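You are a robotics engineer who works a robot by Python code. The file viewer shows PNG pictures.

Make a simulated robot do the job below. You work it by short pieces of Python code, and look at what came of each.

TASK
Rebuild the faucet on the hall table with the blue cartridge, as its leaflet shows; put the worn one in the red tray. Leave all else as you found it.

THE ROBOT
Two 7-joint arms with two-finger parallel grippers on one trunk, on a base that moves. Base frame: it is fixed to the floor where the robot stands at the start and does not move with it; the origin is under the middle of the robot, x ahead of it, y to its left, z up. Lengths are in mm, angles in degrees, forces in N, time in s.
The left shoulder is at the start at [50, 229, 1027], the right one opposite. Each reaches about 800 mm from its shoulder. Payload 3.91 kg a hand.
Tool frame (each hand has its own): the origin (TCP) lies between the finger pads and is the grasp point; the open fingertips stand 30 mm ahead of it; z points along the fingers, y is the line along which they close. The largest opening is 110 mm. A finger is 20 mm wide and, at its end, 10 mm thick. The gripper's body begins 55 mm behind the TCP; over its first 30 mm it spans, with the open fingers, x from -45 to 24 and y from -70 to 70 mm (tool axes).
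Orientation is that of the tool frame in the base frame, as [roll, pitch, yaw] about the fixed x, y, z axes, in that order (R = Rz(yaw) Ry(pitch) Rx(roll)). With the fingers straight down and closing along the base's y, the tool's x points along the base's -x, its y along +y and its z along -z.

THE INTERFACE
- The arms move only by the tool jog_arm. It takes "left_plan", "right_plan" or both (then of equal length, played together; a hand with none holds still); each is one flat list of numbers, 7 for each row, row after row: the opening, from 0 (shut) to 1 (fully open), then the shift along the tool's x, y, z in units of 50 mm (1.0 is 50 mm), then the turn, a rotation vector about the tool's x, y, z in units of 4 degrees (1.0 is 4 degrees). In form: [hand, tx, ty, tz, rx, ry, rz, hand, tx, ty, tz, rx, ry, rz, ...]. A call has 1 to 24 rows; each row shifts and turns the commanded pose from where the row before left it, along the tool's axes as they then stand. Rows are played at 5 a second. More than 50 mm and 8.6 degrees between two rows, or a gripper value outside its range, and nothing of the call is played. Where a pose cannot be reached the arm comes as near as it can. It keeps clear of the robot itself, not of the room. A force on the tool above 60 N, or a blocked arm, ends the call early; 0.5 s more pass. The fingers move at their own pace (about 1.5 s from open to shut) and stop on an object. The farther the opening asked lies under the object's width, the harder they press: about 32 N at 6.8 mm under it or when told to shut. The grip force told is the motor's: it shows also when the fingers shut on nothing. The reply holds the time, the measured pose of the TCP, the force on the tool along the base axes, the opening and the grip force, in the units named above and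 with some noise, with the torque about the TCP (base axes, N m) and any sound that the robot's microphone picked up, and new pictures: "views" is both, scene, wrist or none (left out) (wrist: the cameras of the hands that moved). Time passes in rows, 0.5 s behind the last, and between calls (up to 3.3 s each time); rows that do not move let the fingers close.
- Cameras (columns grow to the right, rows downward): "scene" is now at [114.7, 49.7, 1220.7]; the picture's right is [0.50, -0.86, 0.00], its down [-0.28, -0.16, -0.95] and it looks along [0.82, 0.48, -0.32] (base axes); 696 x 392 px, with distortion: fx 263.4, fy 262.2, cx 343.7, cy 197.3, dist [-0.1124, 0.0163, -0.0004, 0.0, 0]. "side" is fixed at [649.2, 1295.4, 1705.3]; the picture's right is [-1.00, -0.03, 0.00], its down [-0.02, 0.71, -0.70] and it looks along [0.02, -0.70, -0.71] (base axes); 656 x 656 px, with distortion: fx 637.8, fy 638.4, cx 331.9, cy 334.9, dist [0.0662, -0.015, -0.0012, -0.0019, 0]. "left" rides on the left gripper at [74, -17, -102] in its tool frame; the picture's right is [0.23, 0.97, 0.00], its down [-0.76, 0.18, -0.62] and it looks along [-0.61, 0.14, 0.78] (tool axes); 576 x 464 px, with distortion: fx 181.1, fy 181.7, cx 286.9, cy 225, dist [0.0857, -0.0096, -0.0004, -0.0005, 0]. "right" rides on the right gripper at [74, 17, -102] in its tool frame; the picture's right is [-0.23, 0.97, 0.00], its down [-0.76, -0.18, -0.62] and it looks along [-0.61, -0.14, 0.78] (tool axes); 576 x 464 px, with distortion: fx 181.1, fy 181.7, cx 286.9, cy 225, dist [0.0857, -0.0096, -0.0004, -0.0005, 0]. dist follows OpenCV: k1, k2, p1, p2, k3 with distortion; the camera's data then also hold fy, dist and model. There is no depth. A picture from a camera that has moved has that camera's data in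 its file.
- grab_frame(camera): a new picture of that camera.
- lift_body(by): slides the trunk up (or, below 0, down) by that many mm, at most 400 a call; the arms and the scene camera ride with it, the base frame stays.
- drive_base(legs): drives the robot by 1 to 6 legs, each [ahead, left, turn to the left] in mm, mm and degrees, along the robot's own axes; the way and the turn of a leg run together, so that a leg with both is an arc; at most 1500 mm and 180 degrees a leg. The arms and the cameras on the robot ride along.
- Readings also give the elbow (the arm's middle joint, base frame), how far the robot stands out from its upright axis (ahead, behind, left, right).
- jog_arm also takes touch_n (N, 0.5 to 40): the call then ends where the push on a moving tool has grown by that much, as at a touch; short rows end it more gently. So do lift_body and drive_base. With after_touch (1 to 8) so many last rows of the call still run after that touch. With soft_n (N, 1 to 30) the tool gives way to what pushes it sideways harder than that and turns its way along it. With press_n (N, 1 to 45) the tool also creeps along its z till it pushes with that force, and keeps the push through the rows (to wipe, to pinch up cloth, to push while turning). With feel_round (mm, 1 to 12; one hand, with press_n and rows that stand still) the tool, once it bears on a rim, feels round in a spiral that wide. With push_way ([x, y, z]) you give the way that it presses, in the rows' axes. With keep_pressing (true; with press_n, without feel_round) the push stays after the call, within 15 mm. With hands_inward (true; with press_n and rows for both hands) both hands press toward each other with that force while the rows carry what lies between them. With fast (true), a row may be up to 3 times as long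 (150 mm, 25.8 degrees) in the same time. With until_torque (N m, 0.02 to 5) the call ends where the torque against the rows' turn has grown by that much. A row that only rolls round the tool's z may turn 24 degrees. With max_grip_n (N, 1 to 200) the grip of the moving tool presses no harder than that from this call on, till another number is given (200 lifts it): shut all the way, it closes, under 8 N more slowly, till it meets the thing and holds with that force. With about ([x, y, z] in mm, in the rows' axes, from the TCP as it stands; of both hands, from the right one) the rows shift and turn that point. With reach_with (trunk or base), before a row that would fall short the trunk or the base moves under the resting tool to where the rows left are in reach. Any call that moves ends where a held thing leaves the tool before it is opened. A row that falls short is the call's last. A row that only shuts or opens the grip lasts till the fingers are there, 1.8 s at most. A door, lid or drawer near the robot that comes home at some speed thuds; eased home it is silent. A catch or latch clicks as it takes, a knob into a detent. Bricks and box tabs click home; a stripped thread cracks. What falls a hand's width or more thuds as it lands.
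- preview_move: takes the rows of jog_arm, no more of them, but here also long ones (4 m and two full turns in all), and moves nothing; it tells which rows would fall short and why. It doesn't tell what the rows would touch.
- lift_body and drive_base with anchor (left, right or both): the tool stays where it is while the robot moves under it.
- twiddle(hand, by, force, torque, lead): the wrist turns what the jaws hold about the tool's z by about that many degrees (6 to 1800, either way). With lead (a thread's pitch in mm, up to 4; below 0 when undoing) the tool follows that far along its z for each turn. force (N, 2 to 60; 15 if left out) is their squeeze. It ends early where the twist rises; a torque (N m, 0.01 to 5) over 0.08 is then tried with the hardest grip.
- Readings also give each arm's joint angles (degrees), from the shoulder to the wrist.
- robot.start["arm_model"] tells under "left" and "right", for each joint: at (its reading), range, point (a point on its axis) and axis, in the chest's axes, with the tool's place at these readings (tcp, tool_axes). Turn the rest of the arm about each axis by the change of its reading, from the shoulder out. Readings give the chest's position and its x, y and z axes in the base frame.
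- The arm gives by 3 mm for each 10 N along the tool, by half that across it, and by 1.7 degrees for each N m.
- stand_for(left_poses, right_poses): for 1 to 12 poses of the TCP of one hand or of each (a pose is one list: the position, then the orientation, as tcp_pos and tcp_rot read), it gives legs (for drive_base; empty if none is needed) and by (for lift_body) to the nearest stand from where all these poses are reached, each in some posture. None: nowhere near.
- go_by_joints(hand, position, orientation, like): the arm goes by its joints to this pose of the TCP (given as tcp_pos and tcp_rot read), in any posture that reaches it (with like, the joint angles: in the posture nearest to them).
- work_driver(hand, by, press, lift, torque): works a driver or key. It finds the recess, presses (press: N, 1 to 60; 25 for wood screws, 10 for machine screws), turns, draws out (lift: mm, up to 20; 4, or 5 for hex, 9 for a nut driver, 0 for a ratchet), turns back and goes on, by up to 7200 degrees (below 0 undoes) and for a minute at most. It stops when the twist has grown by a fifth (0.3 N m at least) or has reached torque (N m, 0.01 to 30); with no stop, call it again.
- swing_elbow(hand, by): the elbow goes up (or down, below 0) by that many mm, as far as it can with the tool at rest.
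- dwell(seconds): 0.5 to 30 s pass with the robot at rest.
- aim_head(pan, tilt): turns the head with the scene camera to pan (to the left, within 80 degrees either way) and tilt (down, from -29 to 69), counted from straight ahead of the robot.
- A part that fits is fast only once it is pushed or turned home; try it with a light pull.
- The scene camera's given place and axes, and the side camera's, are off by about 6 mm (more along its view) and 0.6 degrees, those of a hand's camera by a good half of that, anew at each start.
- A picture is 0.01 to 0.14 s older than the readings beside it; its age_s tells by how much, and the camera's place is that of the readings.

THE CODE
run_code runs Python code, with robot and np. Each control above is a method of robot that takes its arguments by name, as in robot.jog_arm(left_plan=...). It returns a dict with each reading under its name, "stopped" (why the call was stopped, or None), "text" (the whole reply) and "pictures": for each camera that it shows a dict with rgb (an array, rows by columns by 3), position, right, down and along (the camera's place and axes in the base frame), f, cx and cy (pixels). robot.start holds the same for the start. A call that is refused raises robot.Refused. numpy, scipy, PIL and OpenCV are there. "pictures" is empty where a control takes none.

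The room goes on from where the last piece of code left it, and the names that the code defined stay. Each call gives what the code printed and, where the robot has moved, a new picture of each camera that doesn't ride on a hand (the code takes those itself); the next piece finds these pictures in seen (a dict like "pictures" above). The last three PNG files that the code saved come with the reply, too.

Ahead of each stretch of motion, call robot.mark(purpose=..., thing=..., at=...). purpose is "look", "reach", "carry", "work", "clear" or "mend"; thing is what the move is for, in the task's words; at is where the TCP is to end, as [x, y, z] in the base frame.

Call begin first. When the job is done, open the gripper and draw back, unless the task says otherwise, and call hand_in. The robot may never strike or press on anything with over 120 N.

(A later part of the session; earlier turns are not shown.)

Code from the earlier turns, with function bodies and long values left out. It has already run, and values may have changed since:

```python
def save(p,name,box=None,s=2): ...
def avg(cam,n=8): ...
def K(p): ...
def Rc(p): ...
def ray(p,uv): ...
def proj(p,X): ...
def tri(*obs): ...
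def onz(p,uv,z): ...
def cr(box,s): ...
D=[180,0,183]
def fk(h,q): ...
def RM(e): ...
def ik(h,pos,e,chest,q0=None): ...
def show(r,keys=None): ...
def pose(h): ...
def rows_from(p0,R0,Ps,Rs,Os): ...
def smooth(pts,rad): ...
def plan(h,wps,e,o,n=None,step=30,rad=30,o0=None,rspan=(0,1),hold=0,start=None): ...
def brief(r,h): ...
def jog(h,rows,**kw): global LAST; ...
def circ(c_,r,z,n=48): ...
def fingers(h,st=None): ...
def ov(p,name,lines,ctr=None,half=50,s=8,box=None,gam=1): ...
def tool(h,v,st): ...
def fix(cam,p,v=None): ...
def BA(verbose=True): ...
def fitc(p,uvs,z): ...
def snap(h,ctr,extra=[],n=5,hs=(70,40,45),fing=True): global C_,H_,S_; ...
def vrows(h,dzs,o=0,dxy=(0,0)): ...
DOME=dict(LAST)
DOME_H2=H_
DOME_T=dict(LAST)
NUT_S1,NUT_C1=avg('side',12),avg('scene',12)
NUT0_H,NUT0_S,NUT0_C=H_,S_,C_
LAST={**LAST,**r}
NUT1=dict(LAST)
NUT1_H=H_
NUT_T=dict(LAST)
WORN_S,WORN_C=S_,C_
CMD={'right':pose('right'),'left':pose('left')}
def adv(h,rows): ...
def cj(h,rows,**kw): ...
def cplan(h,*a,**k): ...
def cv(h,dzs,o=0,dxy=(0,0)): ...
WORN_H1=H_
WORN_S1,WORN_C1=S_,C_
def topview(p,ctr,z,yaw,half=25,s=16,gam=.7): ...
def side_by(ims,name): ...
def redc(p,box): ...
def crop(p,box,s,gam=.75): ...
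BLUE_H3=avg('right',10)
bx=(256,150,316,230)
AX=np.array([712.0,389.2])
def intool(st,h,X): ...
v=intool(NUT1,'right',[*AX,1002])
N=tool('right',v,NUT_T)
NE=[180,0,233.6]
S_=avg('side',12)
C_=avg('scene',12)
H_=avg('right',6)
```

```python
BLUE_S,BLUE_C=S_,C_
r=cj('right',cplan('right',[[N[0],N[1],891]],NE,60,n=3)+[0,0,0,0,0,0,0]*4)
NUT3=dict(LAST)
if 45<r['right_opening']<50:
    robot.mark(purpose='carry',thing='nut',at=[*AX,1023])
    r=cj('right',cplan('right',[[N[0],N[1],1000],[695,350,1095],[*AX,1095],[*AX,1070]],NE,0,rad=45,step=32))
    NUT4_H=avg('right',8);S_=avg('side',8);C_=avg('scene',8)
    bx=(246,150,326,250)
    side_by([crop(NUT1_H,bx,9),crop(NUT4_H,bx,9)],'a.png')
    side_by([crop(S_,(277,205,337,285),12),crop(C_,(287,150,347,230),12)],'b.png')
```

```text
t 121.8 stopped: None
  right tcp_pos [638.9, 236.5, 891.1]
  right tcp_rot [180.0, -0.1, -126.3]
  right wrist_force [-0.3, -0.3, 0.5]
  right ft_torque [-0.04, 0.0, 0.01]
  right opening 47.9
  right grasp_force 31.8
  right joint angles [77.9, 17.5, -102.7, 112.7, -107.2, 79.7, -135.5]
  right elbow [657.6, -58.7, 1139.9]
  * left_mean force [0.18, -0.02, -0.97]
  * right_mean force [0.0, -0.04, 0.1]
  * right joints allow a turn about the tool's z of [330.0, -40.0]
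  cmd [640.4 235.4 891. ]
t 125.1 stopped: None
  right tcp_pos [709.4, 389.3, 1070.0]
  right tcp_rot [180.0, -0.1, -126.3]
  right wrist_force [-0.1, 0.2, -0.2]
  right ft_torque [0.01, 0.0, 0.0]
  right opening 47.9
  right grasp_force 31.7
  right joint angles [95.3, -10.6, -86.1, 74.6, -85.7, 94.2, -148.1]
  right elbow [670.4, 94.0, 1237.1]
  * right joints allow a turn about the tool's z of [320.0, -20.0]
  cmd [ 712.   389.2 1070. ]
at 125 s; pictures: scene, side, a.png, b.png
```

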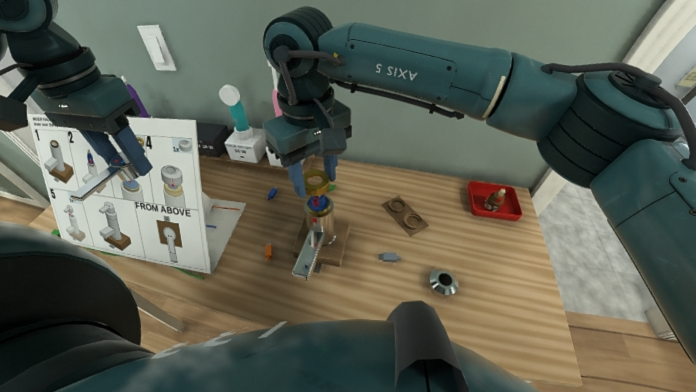

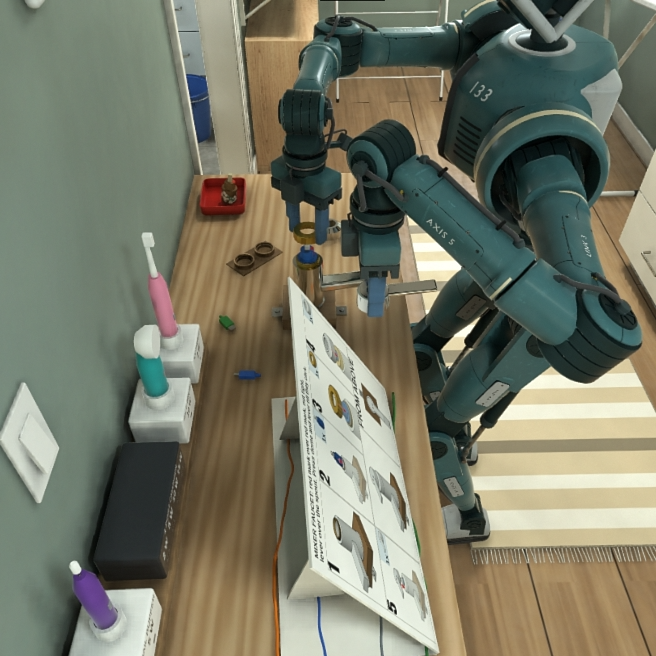

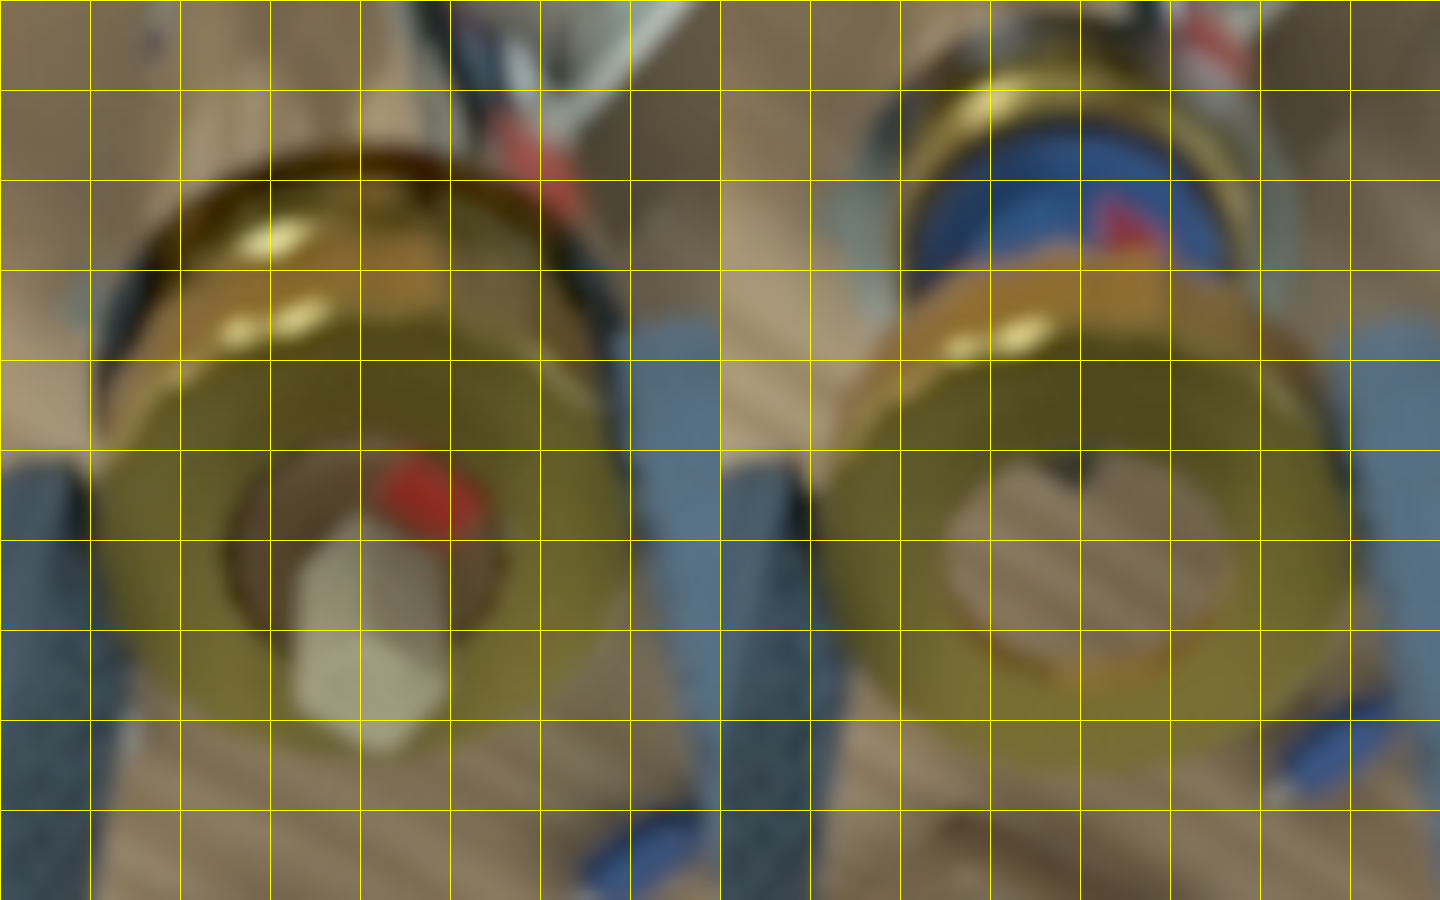

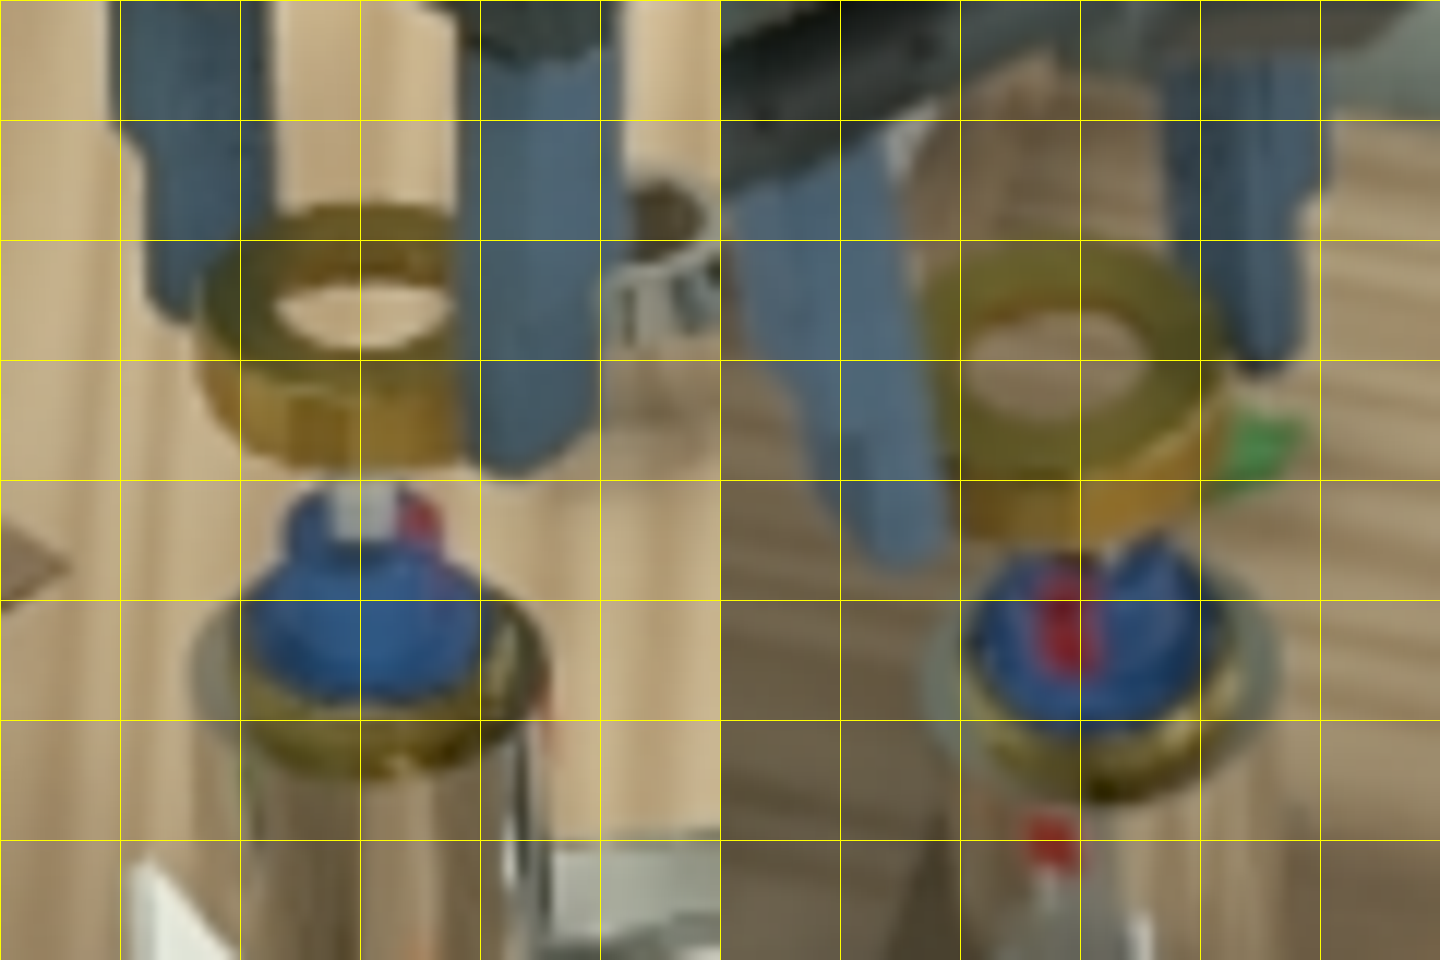

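```python
r=cj('right',cv('right',[-8,-10,-8,-4],dxy=(1.3,-0.2)))
e=np.array([711.7,388.9])-np.array(r['right_tcp_pos'][:2]);print(e)
r=cj('right',cv('right',[-2,-2],dxy=0.7*e)+cv('right',[-2]*10),touch_n=5)
H_=avg('right',8);S_=avg('side',8);C_=avg('scene',8)
side_by([crop(NUT1_H,bx,9),crop(H_,bx,9)],'a.png')
side_by([crop(S_,(277,205,337,285),12),crop(C_,(287,150,347,230),12)],'b.png')
```

```text
t 126.1 stopped: None
  right tcp_pos [711.2, 388.7, 1039.8]
  right tcp_rot [179.9, -0.1, -126.3]
  right wrist_force [-0.1, -0.1, -1.3]
  right ft_torque [0.03, 0.01, 0.01]
  right opening 47.9
  right grasp_force 31.3
  right joint angles [92.5, -10.3, -88.6, 75.3, -87.8, 91.6, -147.9]
  right elbow [671.5, 92.6, 1219.5]
  * right joints allow a turn about the tool's z of [320.0, -20.0]
  cmd [ 713.3  389.  1040. ]
[0.5 0.2]
t 128.9 stopped: stopped in row 12 (right hand): the force on the tool changed by as much as was asked; the commanded pose now lies on the row's line, as far along as the tool got
  right tcp_pos [712.8, 389.1, 1021.0]
  right tcp_rot [180.0, -0.1, -126.3]
  right wrist_force [-0.3, -0.4, 0.4]
  right ft_torque [0.0, 0.0, 0.03]
  right opening 47.9
  right grasp_force 31.5
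  right joint angles [90.9, -10.2, -90.1, 75.3, -89.0, 90.0, -148.0]
  right elbow [668.6, 92.0, 1211.8]
  * right joints allow a turn about the tool's z of [320.0, -20.0]
  * stopped in row 12 (right hand) the force on the tool changed by as much as was asked; the commanded pose now lies on the row's line, as far along as the tool got
  cmd [ 712.8  389.1 1021. ]
at 129 s; pictures: scene, side, a.png, b.png
```

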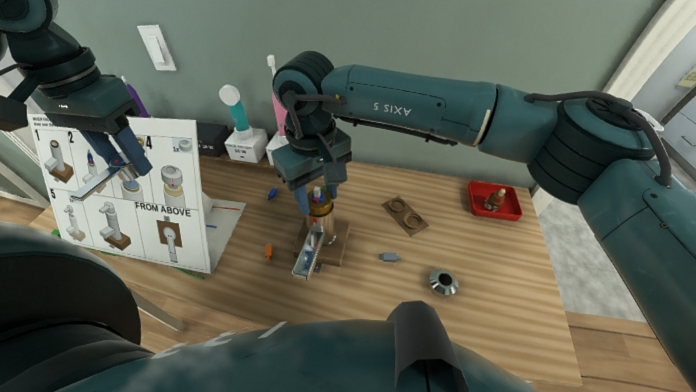

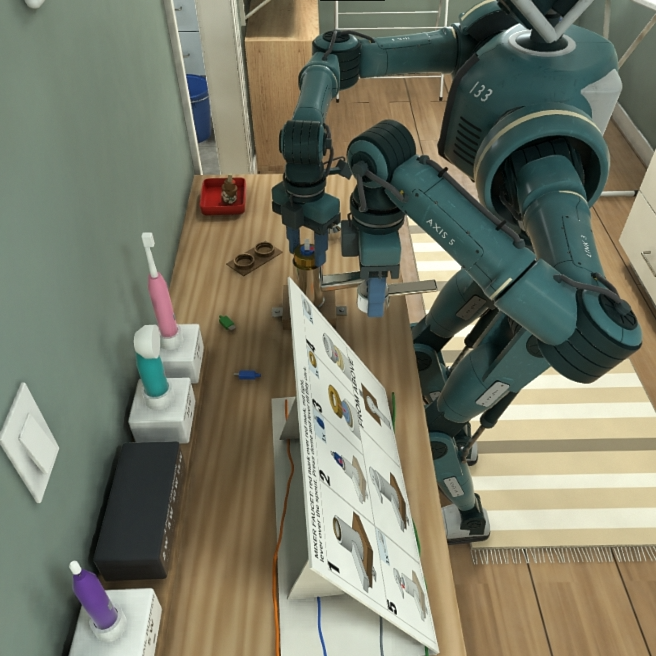

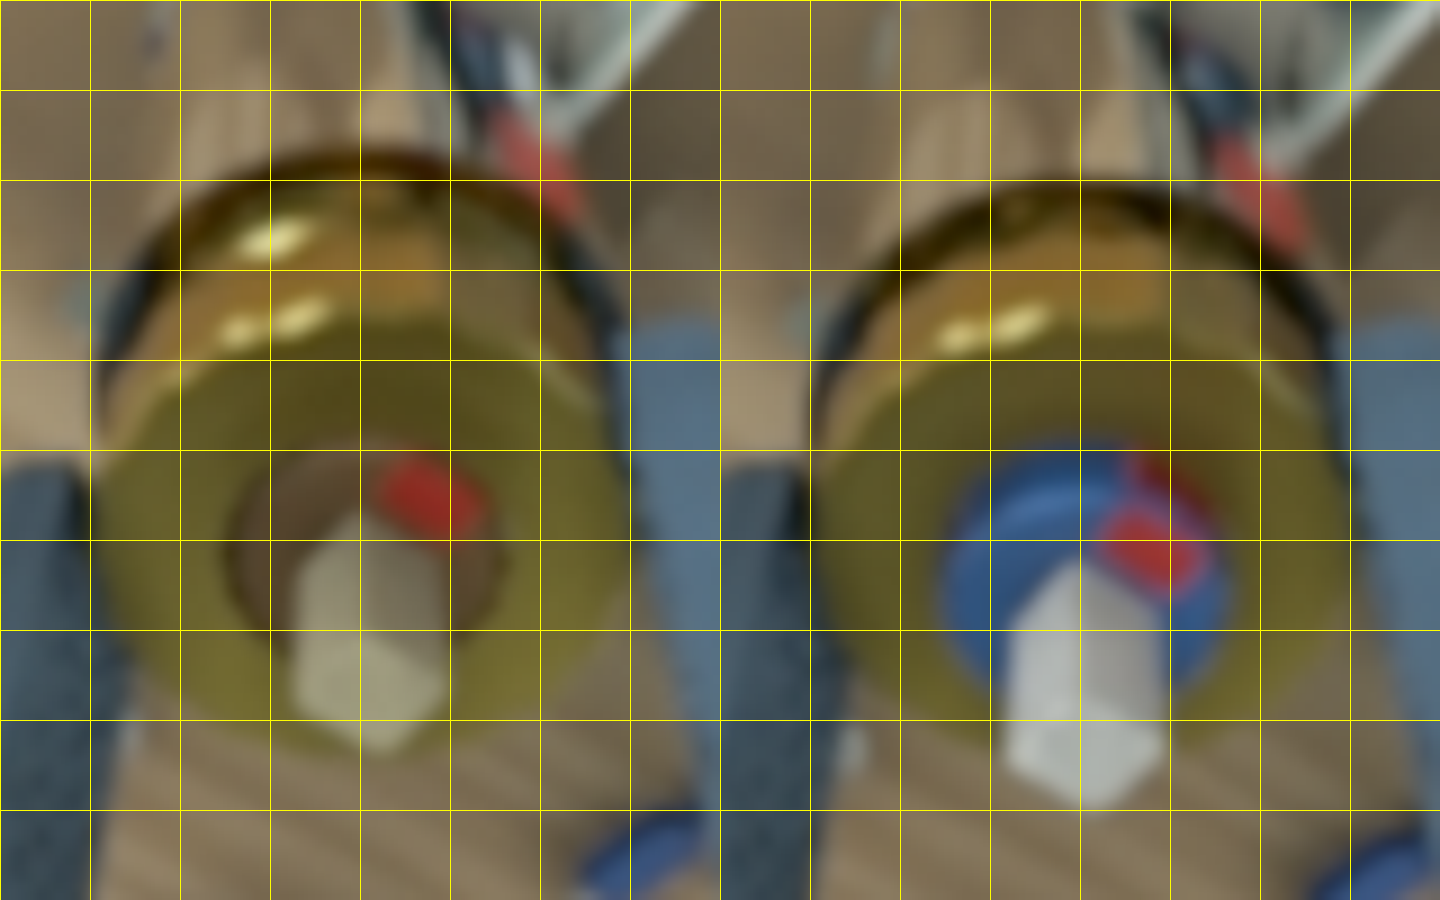

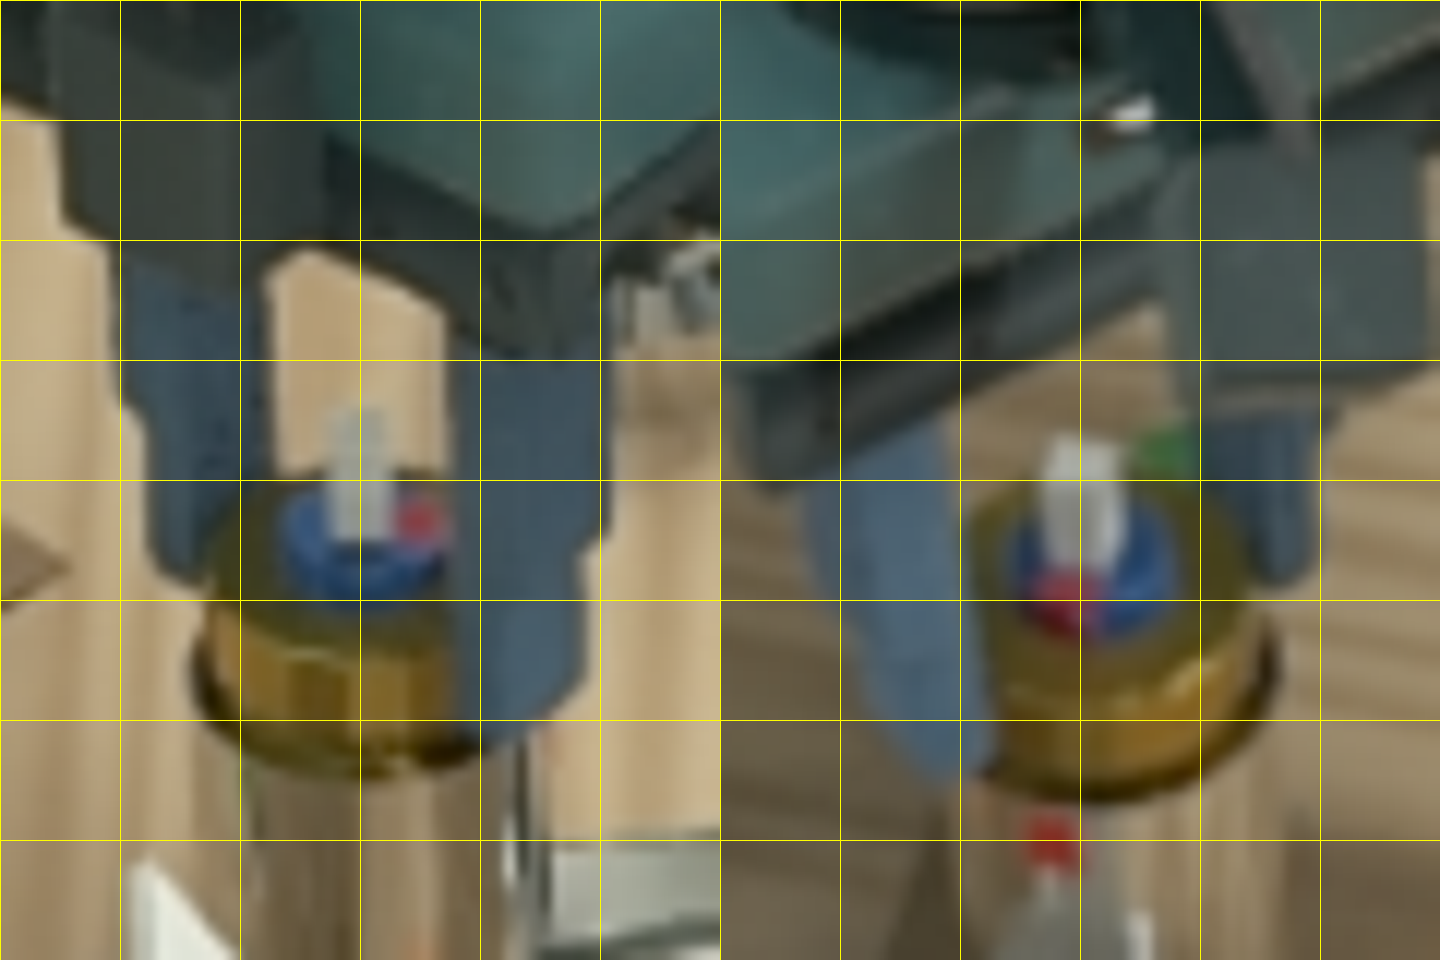

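```python
robot.mark(purpose='work',thing='nut',at=[712.5,389.2,1016.5])
r=robot.twiddle(hand='right',by=1440,force=30,torque=1.0,lead=1.5);LAST={**LAST,**r};brief(r,'right');CMD['right']=pose('right')
H_=avg('right',8);S_=avg('side',8);C_=avg('scene',8)
side_by([crop(NUT0_H,bx,9),crop(H_,bx,9)],'a.png')
side_by([crop(NUT_S1,(282,215,332,285),14),crop(S_,(282,215,332,285),14)],'b.png')
side_by([crop(NUT_C1,(292,160,342,230),14),crop(C_,(292,160,342,230),14)],'c.png')
```

```text
t 192.4 stopped: it turns too hard, or the strokes slip, at about 0.70 N m
  right tcp_pos [713.2, 389.2, 1014.6]
  right tcp_rot [-179.9, -0.3, -163.8]
  right wrist_force [-0.3, 0.1, 0.7]
  right ft_torque [0.04, -0.05, 0.02]
  right opening 72.0
  right grasp_force 0.0
  right joint angles [91.8, -10.5, -92.4, 74.9, -87.2, 88.0, -110.9]
  right elbow [671.6, 92.7, 1215.8]
  * left_mean force [0.13, 0.28, -1.04]
  * right_mean force [-0.13, 0.03, 0.24]
  * fingers rolled 1328.0
  * strokes 12
at 192 s; pictures: scene, side, a.png, b.png, c.png
```

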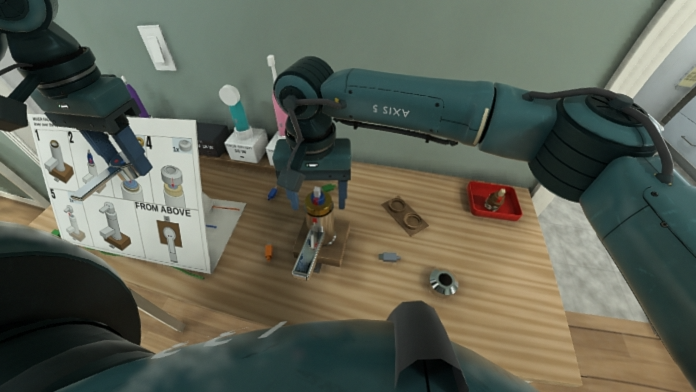

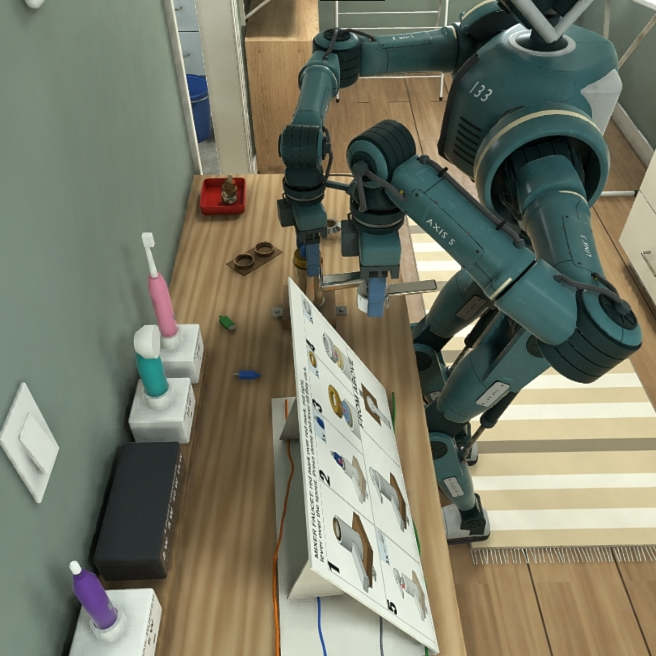

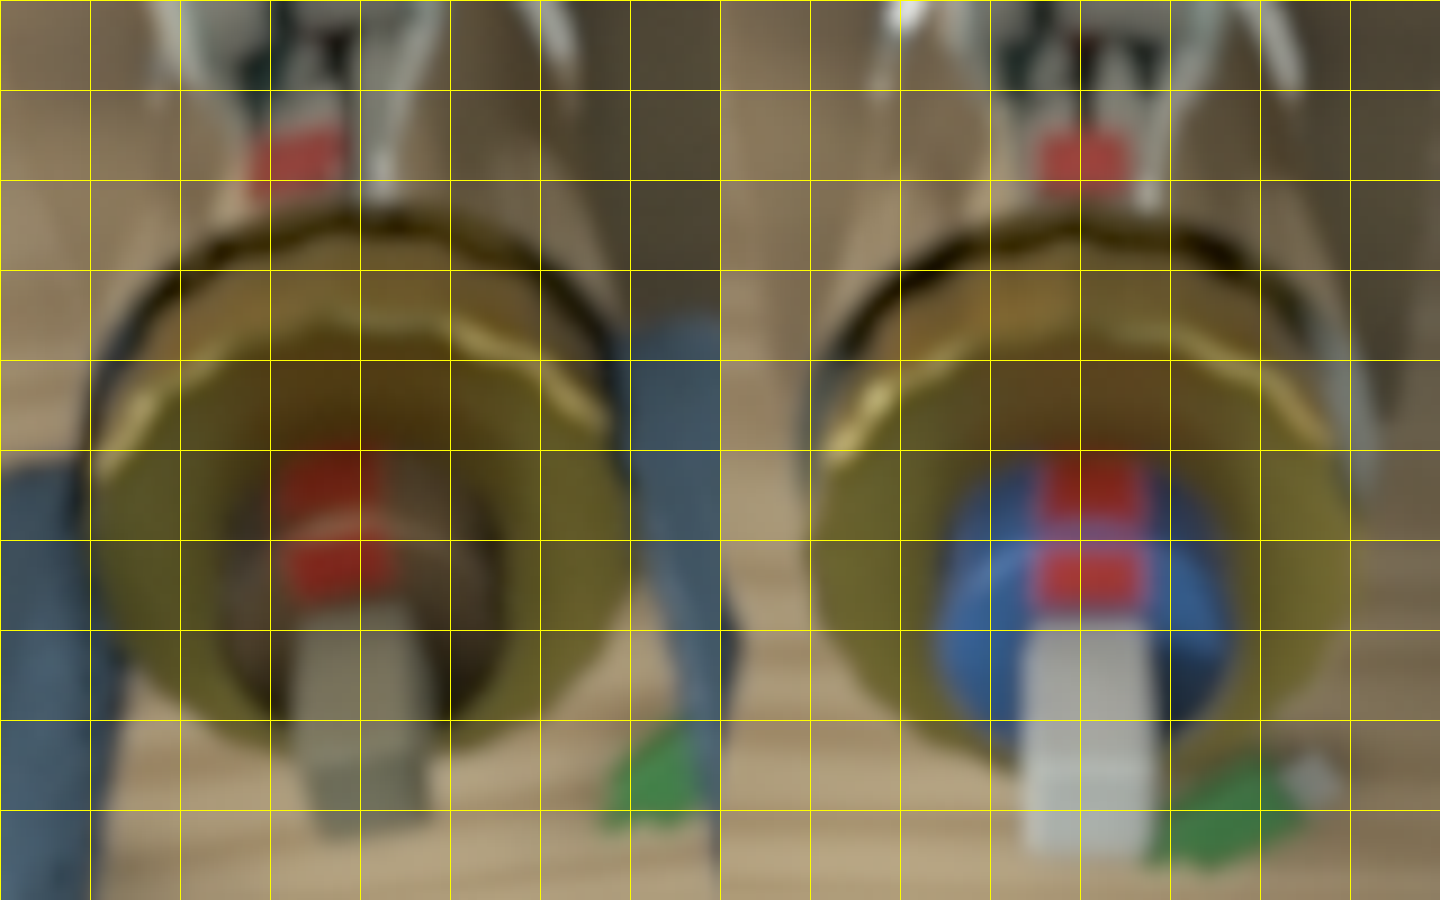

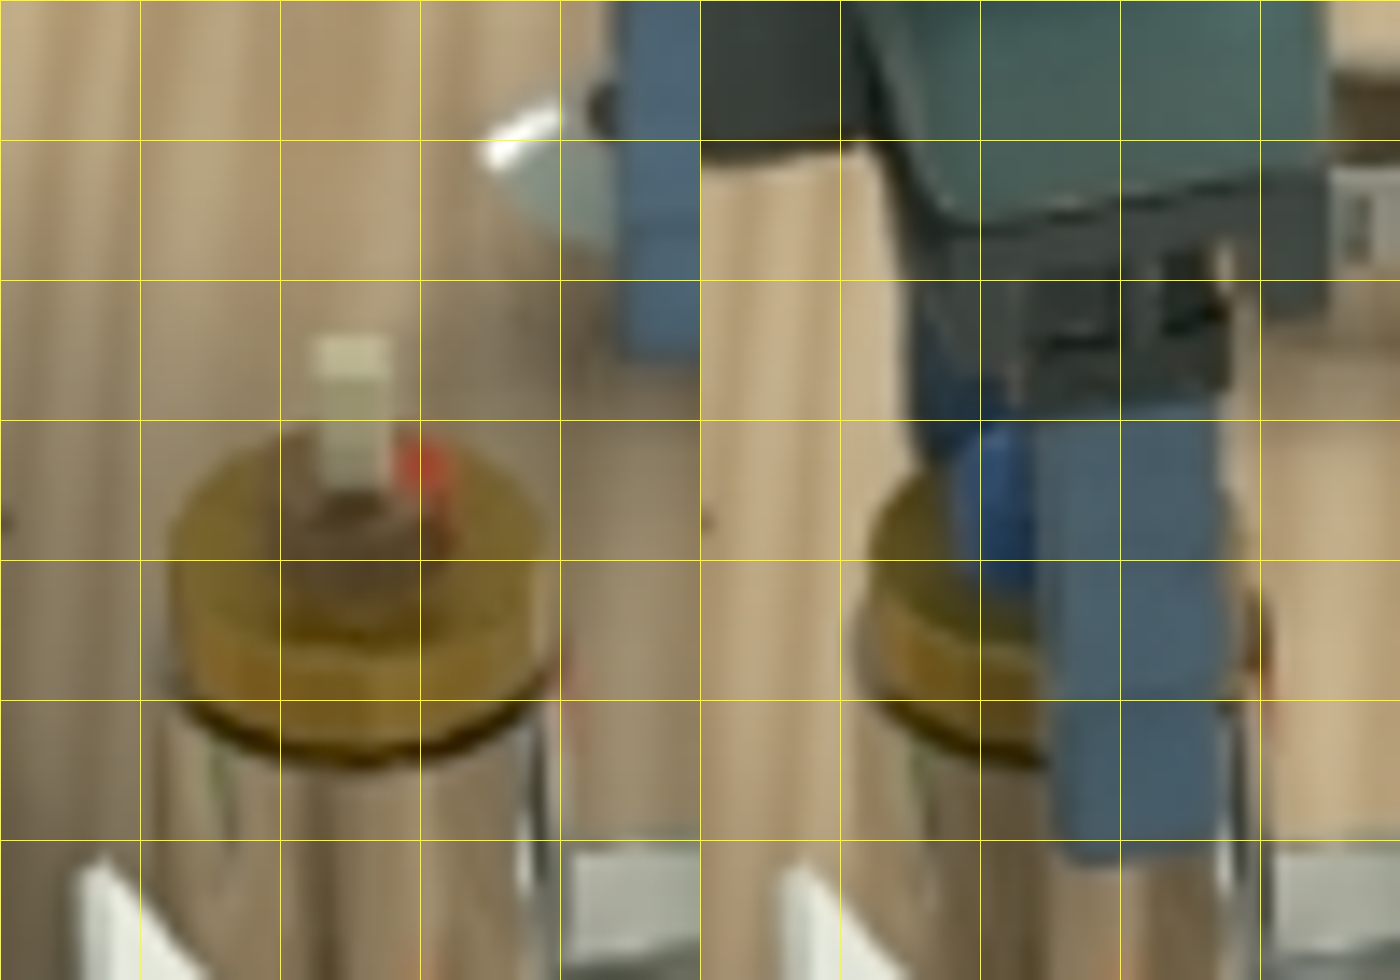

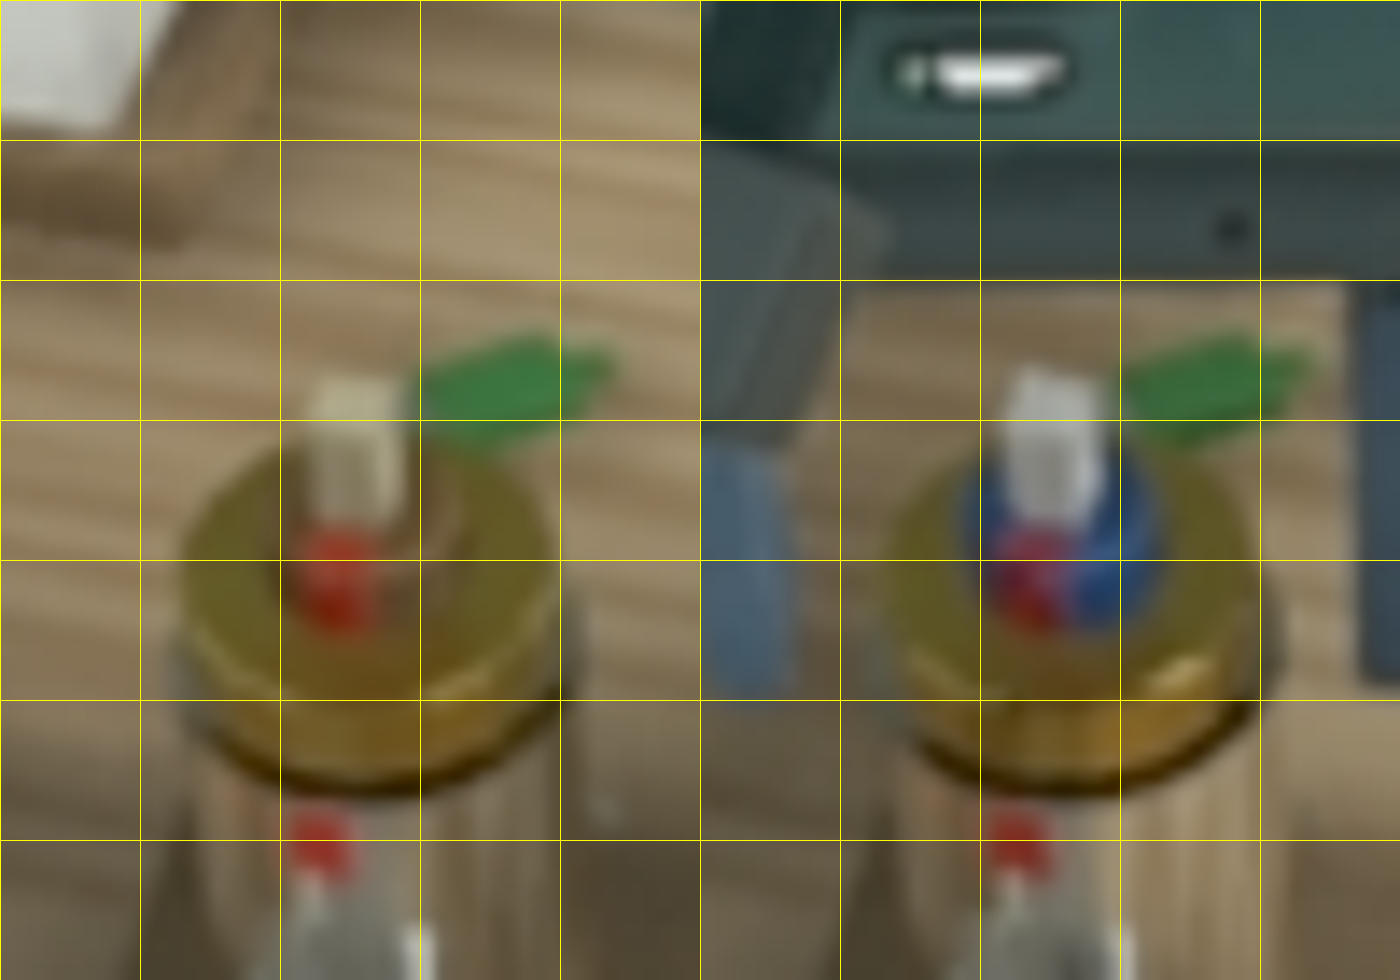

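```python
NUT5_H=H_;NUT5=dict(LAST)
v=intool(DOME,'right',[*AX,1000]);DM=tool('right',v,DOME_T);print(v,DM)
robot.mark(purpose='reach',thing='dome',at=[DM[0],DM[1],894])
r=cj('right',cplan('right',[[713,389,1100],[700,290,1085],[DM[0],DM[1],990],[DM[0],DM[1],922]],D,72,rad=40,step=38))
S_=avg('side',16);C_=avg('scene',16);H_=avg('right',6)
side_by([crop(NUT_S1,(287,235,327,280),18),crop(S_,(287,235,327,280),18)],'b.png')
side_by([crop(NUT_C1,(298,180,338,225),18),crop(C_,(298,180,338,225),18)],'c.png')
ov(fix('right',H_),'a.png',fingers('right')+[circ(DM,27,879.5)],DM,70,7)
for p in (NUT_S1,S_): print(p['rgb'][256:274,304:311].mean((1,2)).round(0))
for p in (NUT_C1,C_): print(p['rgb'][204:220,315:321].mean((1,2)).round(0))
```

```text
[-2.00248122 -0.04181425 19.19995626] [680.83487773 134.3629137  876.59317075]
t 195.8 stopped: None
  right tcp_pos [679.9, 135.3, 923.4]
  right tcp_rot [-179.9, -0.3, -177.2]
  right wrist_force [0.5, 0.3, 0.4]
  right ft_torque [0.03, -0.02, -0.01]
  right opening 72.0
  right grasp_force 0.2
  right joint angles [81.9, 37.3, -99.8, 118.4, -102.6, 80.3, -100.2]
  right elbow [617.8, -155.8, 1168.1]
  * right joints allow a turn about the tool's z of [280.0, -70.0]
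  cmd [680.8 134.4 922. ]
a.png (217, 126, 357, 266) 7
[40. 41. 43. 40. 34. 51. 67. 62. 61. 59. 60. 62. 30. 29. 67. 84. 81. 80.]
[52. 50. 47. 42. 37. 53. 68. 64. 63. 63. 64. 67. 31. 23. 66. 84. 81. 80.]
[43. 47. 48. 46. 45. 45. 49. 53. 53. 54. 56. 37. 18. 53. 77. 80.]
[51. 53. 52. 50. 49. 48. 41. 51. 55. 55. 56. 49. 24. 42. 75. 81.]
at 196 s; pictures: scene, side, b.png, c.png, a.png
```

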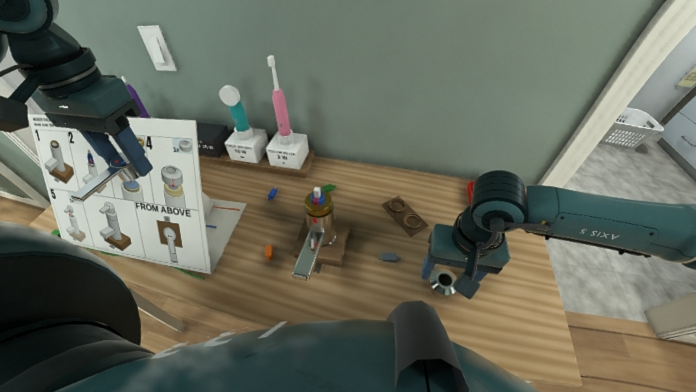

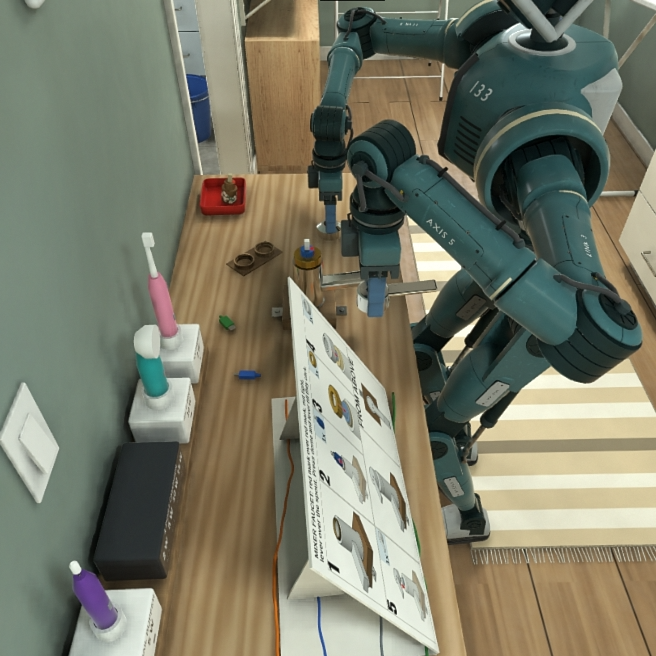

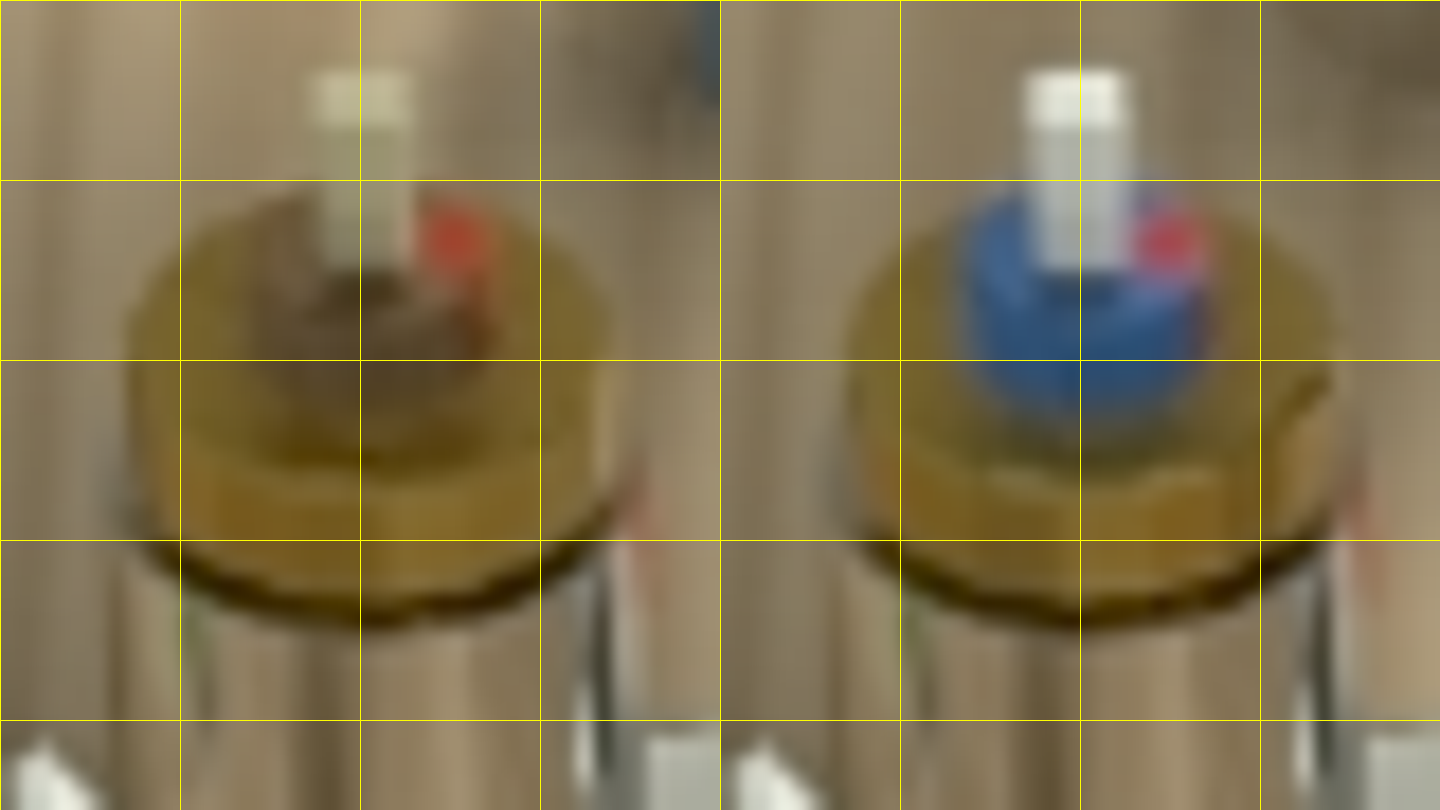

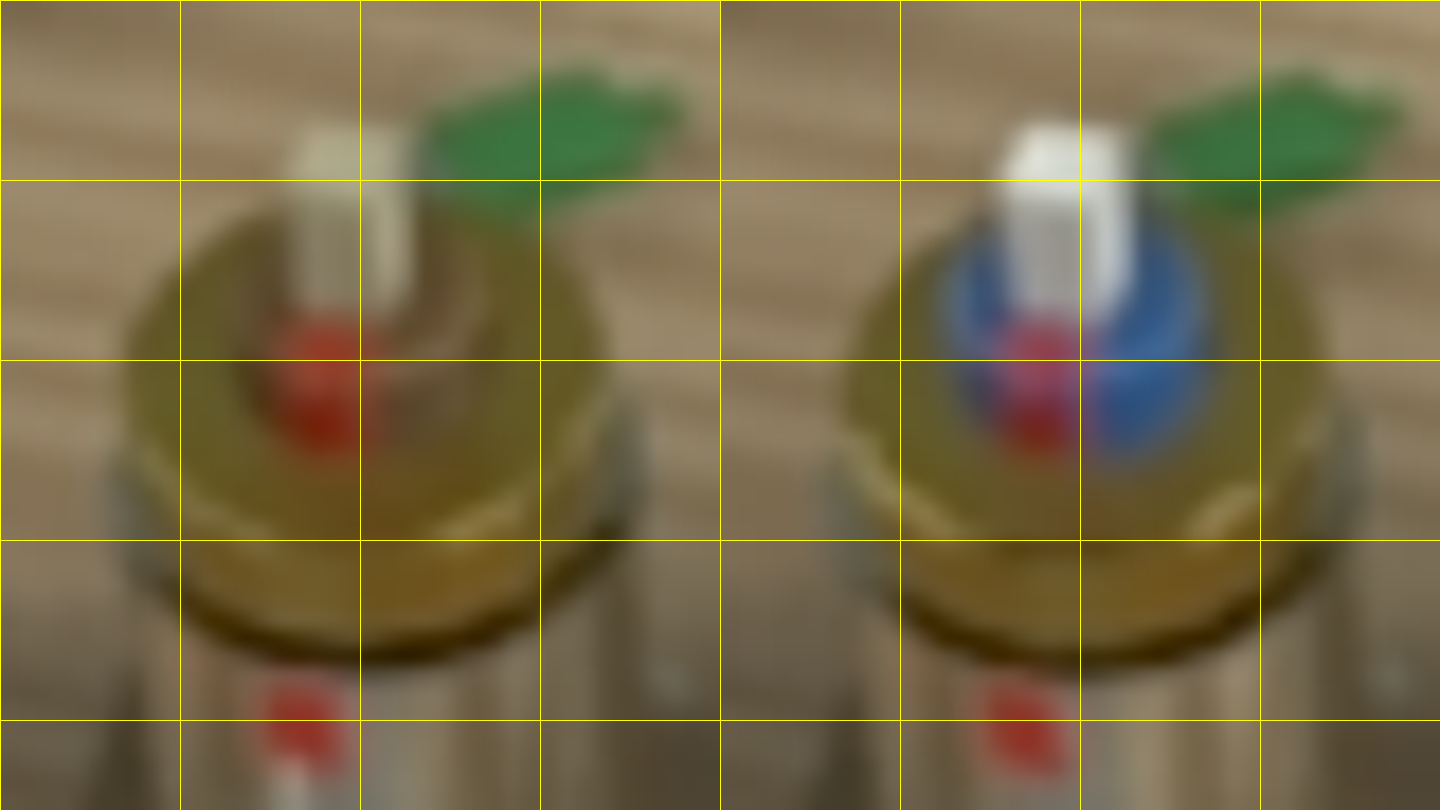

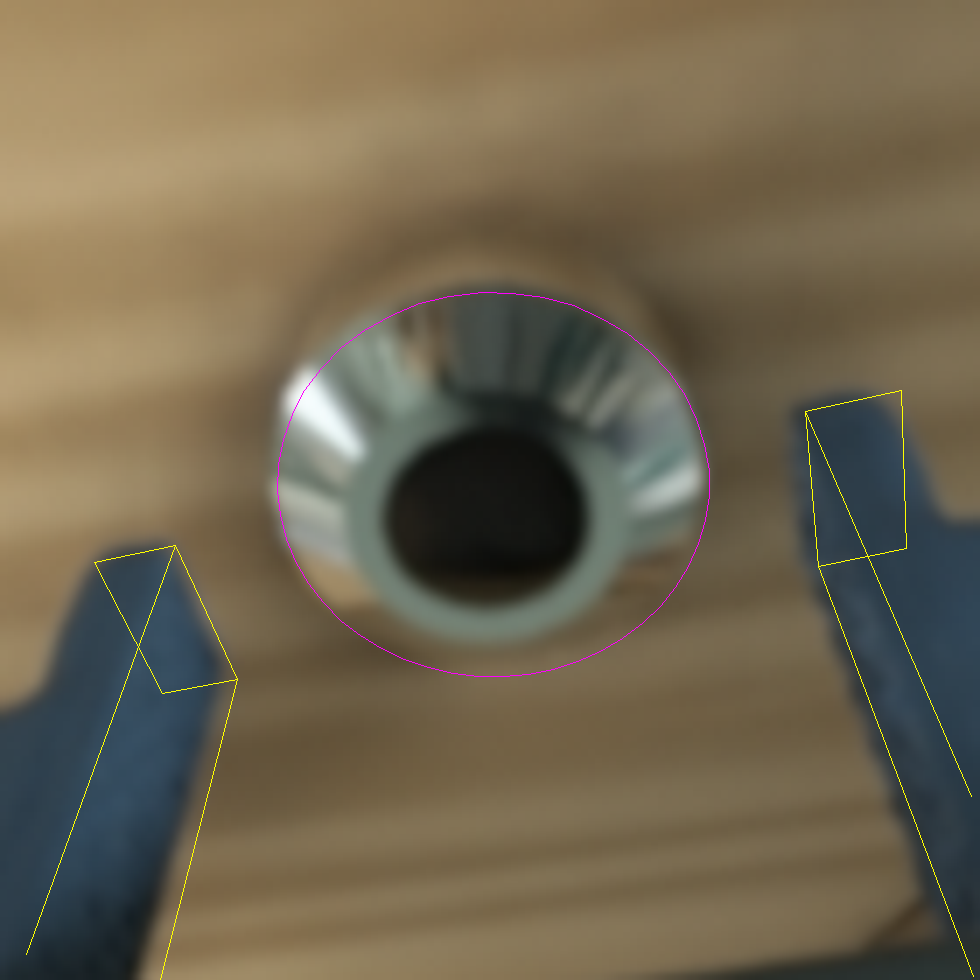

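```python
r=cj('right',cplan('right',[[DM[0]+.3,DM[1],893.5]],D,68,n=3)+[0,0,0,0,0,0,0]*4)
DOME3=dict(LAST)
if 51<r['right_opening']<56:
    robot.mark(purpose='carry',thing='dome',at=[*AX,1018])
    r=cj('right',cplan('right',[[DM[0],DM[1],985],[700,335,1100],[712.3,389.2,1100],[712.3,389.2,1072]],D,0,rad=45,step=34))
    DOME4_H=avg('right',8);S_=avg('side',8);C_=avg('scene',8)
    side_by([crop(DOME_H2,bx,9),crop(DOME4_H,bx,9)],'a.png')
    side_by([crop(S_,(277,205,337,285),12),crop(C_,(287,150,347,230),12)],'b.png')
```

```text
t 198.1 stopped: None
  right tcp_pos [680.2, 134.6, 893.9]
  right tcp_rot [-179.8, -0.3, -177.2]
  right wrist_force [-0.2, -0.9, 0.4]
  right ft_torque [-0.01, -0.02, 0.03]
  right opening 54.1
  right grasp_force 31.8
  right joint angles [78.9, 36.6, -101.8, 116.3, -106.3, 77.8, -100.6]
  right elbow [624.9, -151.6, 1154.5]
  * left_mean force [0.09, 0.26, -1.11]
  * right_mean force [-0.11, -0.26, -0.14]
  * right joints allow a turn about the tool's z of [290.0, -70.0]
  cmd [681.1 134.4 893.5]
t 201.7 stopped: None
  right tcp_pos [712.7, 388.9, 1073.8]
  right tcp_rot [-179.8, -0.3, -177.2]
  right wrist_force [0.3, -0.2, 0.4]
  right ft_torque [0.01, 0.03, -0.02]
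  right opening 54.1
  right grasp_force 31.8
  right joint angles [97.3, -10.7, -87.6, 73.8, -83.2, 93.1, -98.1]
  right elbow [667.7, 95.6, 1245.5]
  * right joints allow a turn about the tool's z of [280.0, -70.0]
  cmd [ 712.3  389.2 1072. ]
at 202 s; pictures: scene, side, a.png, b.png
```

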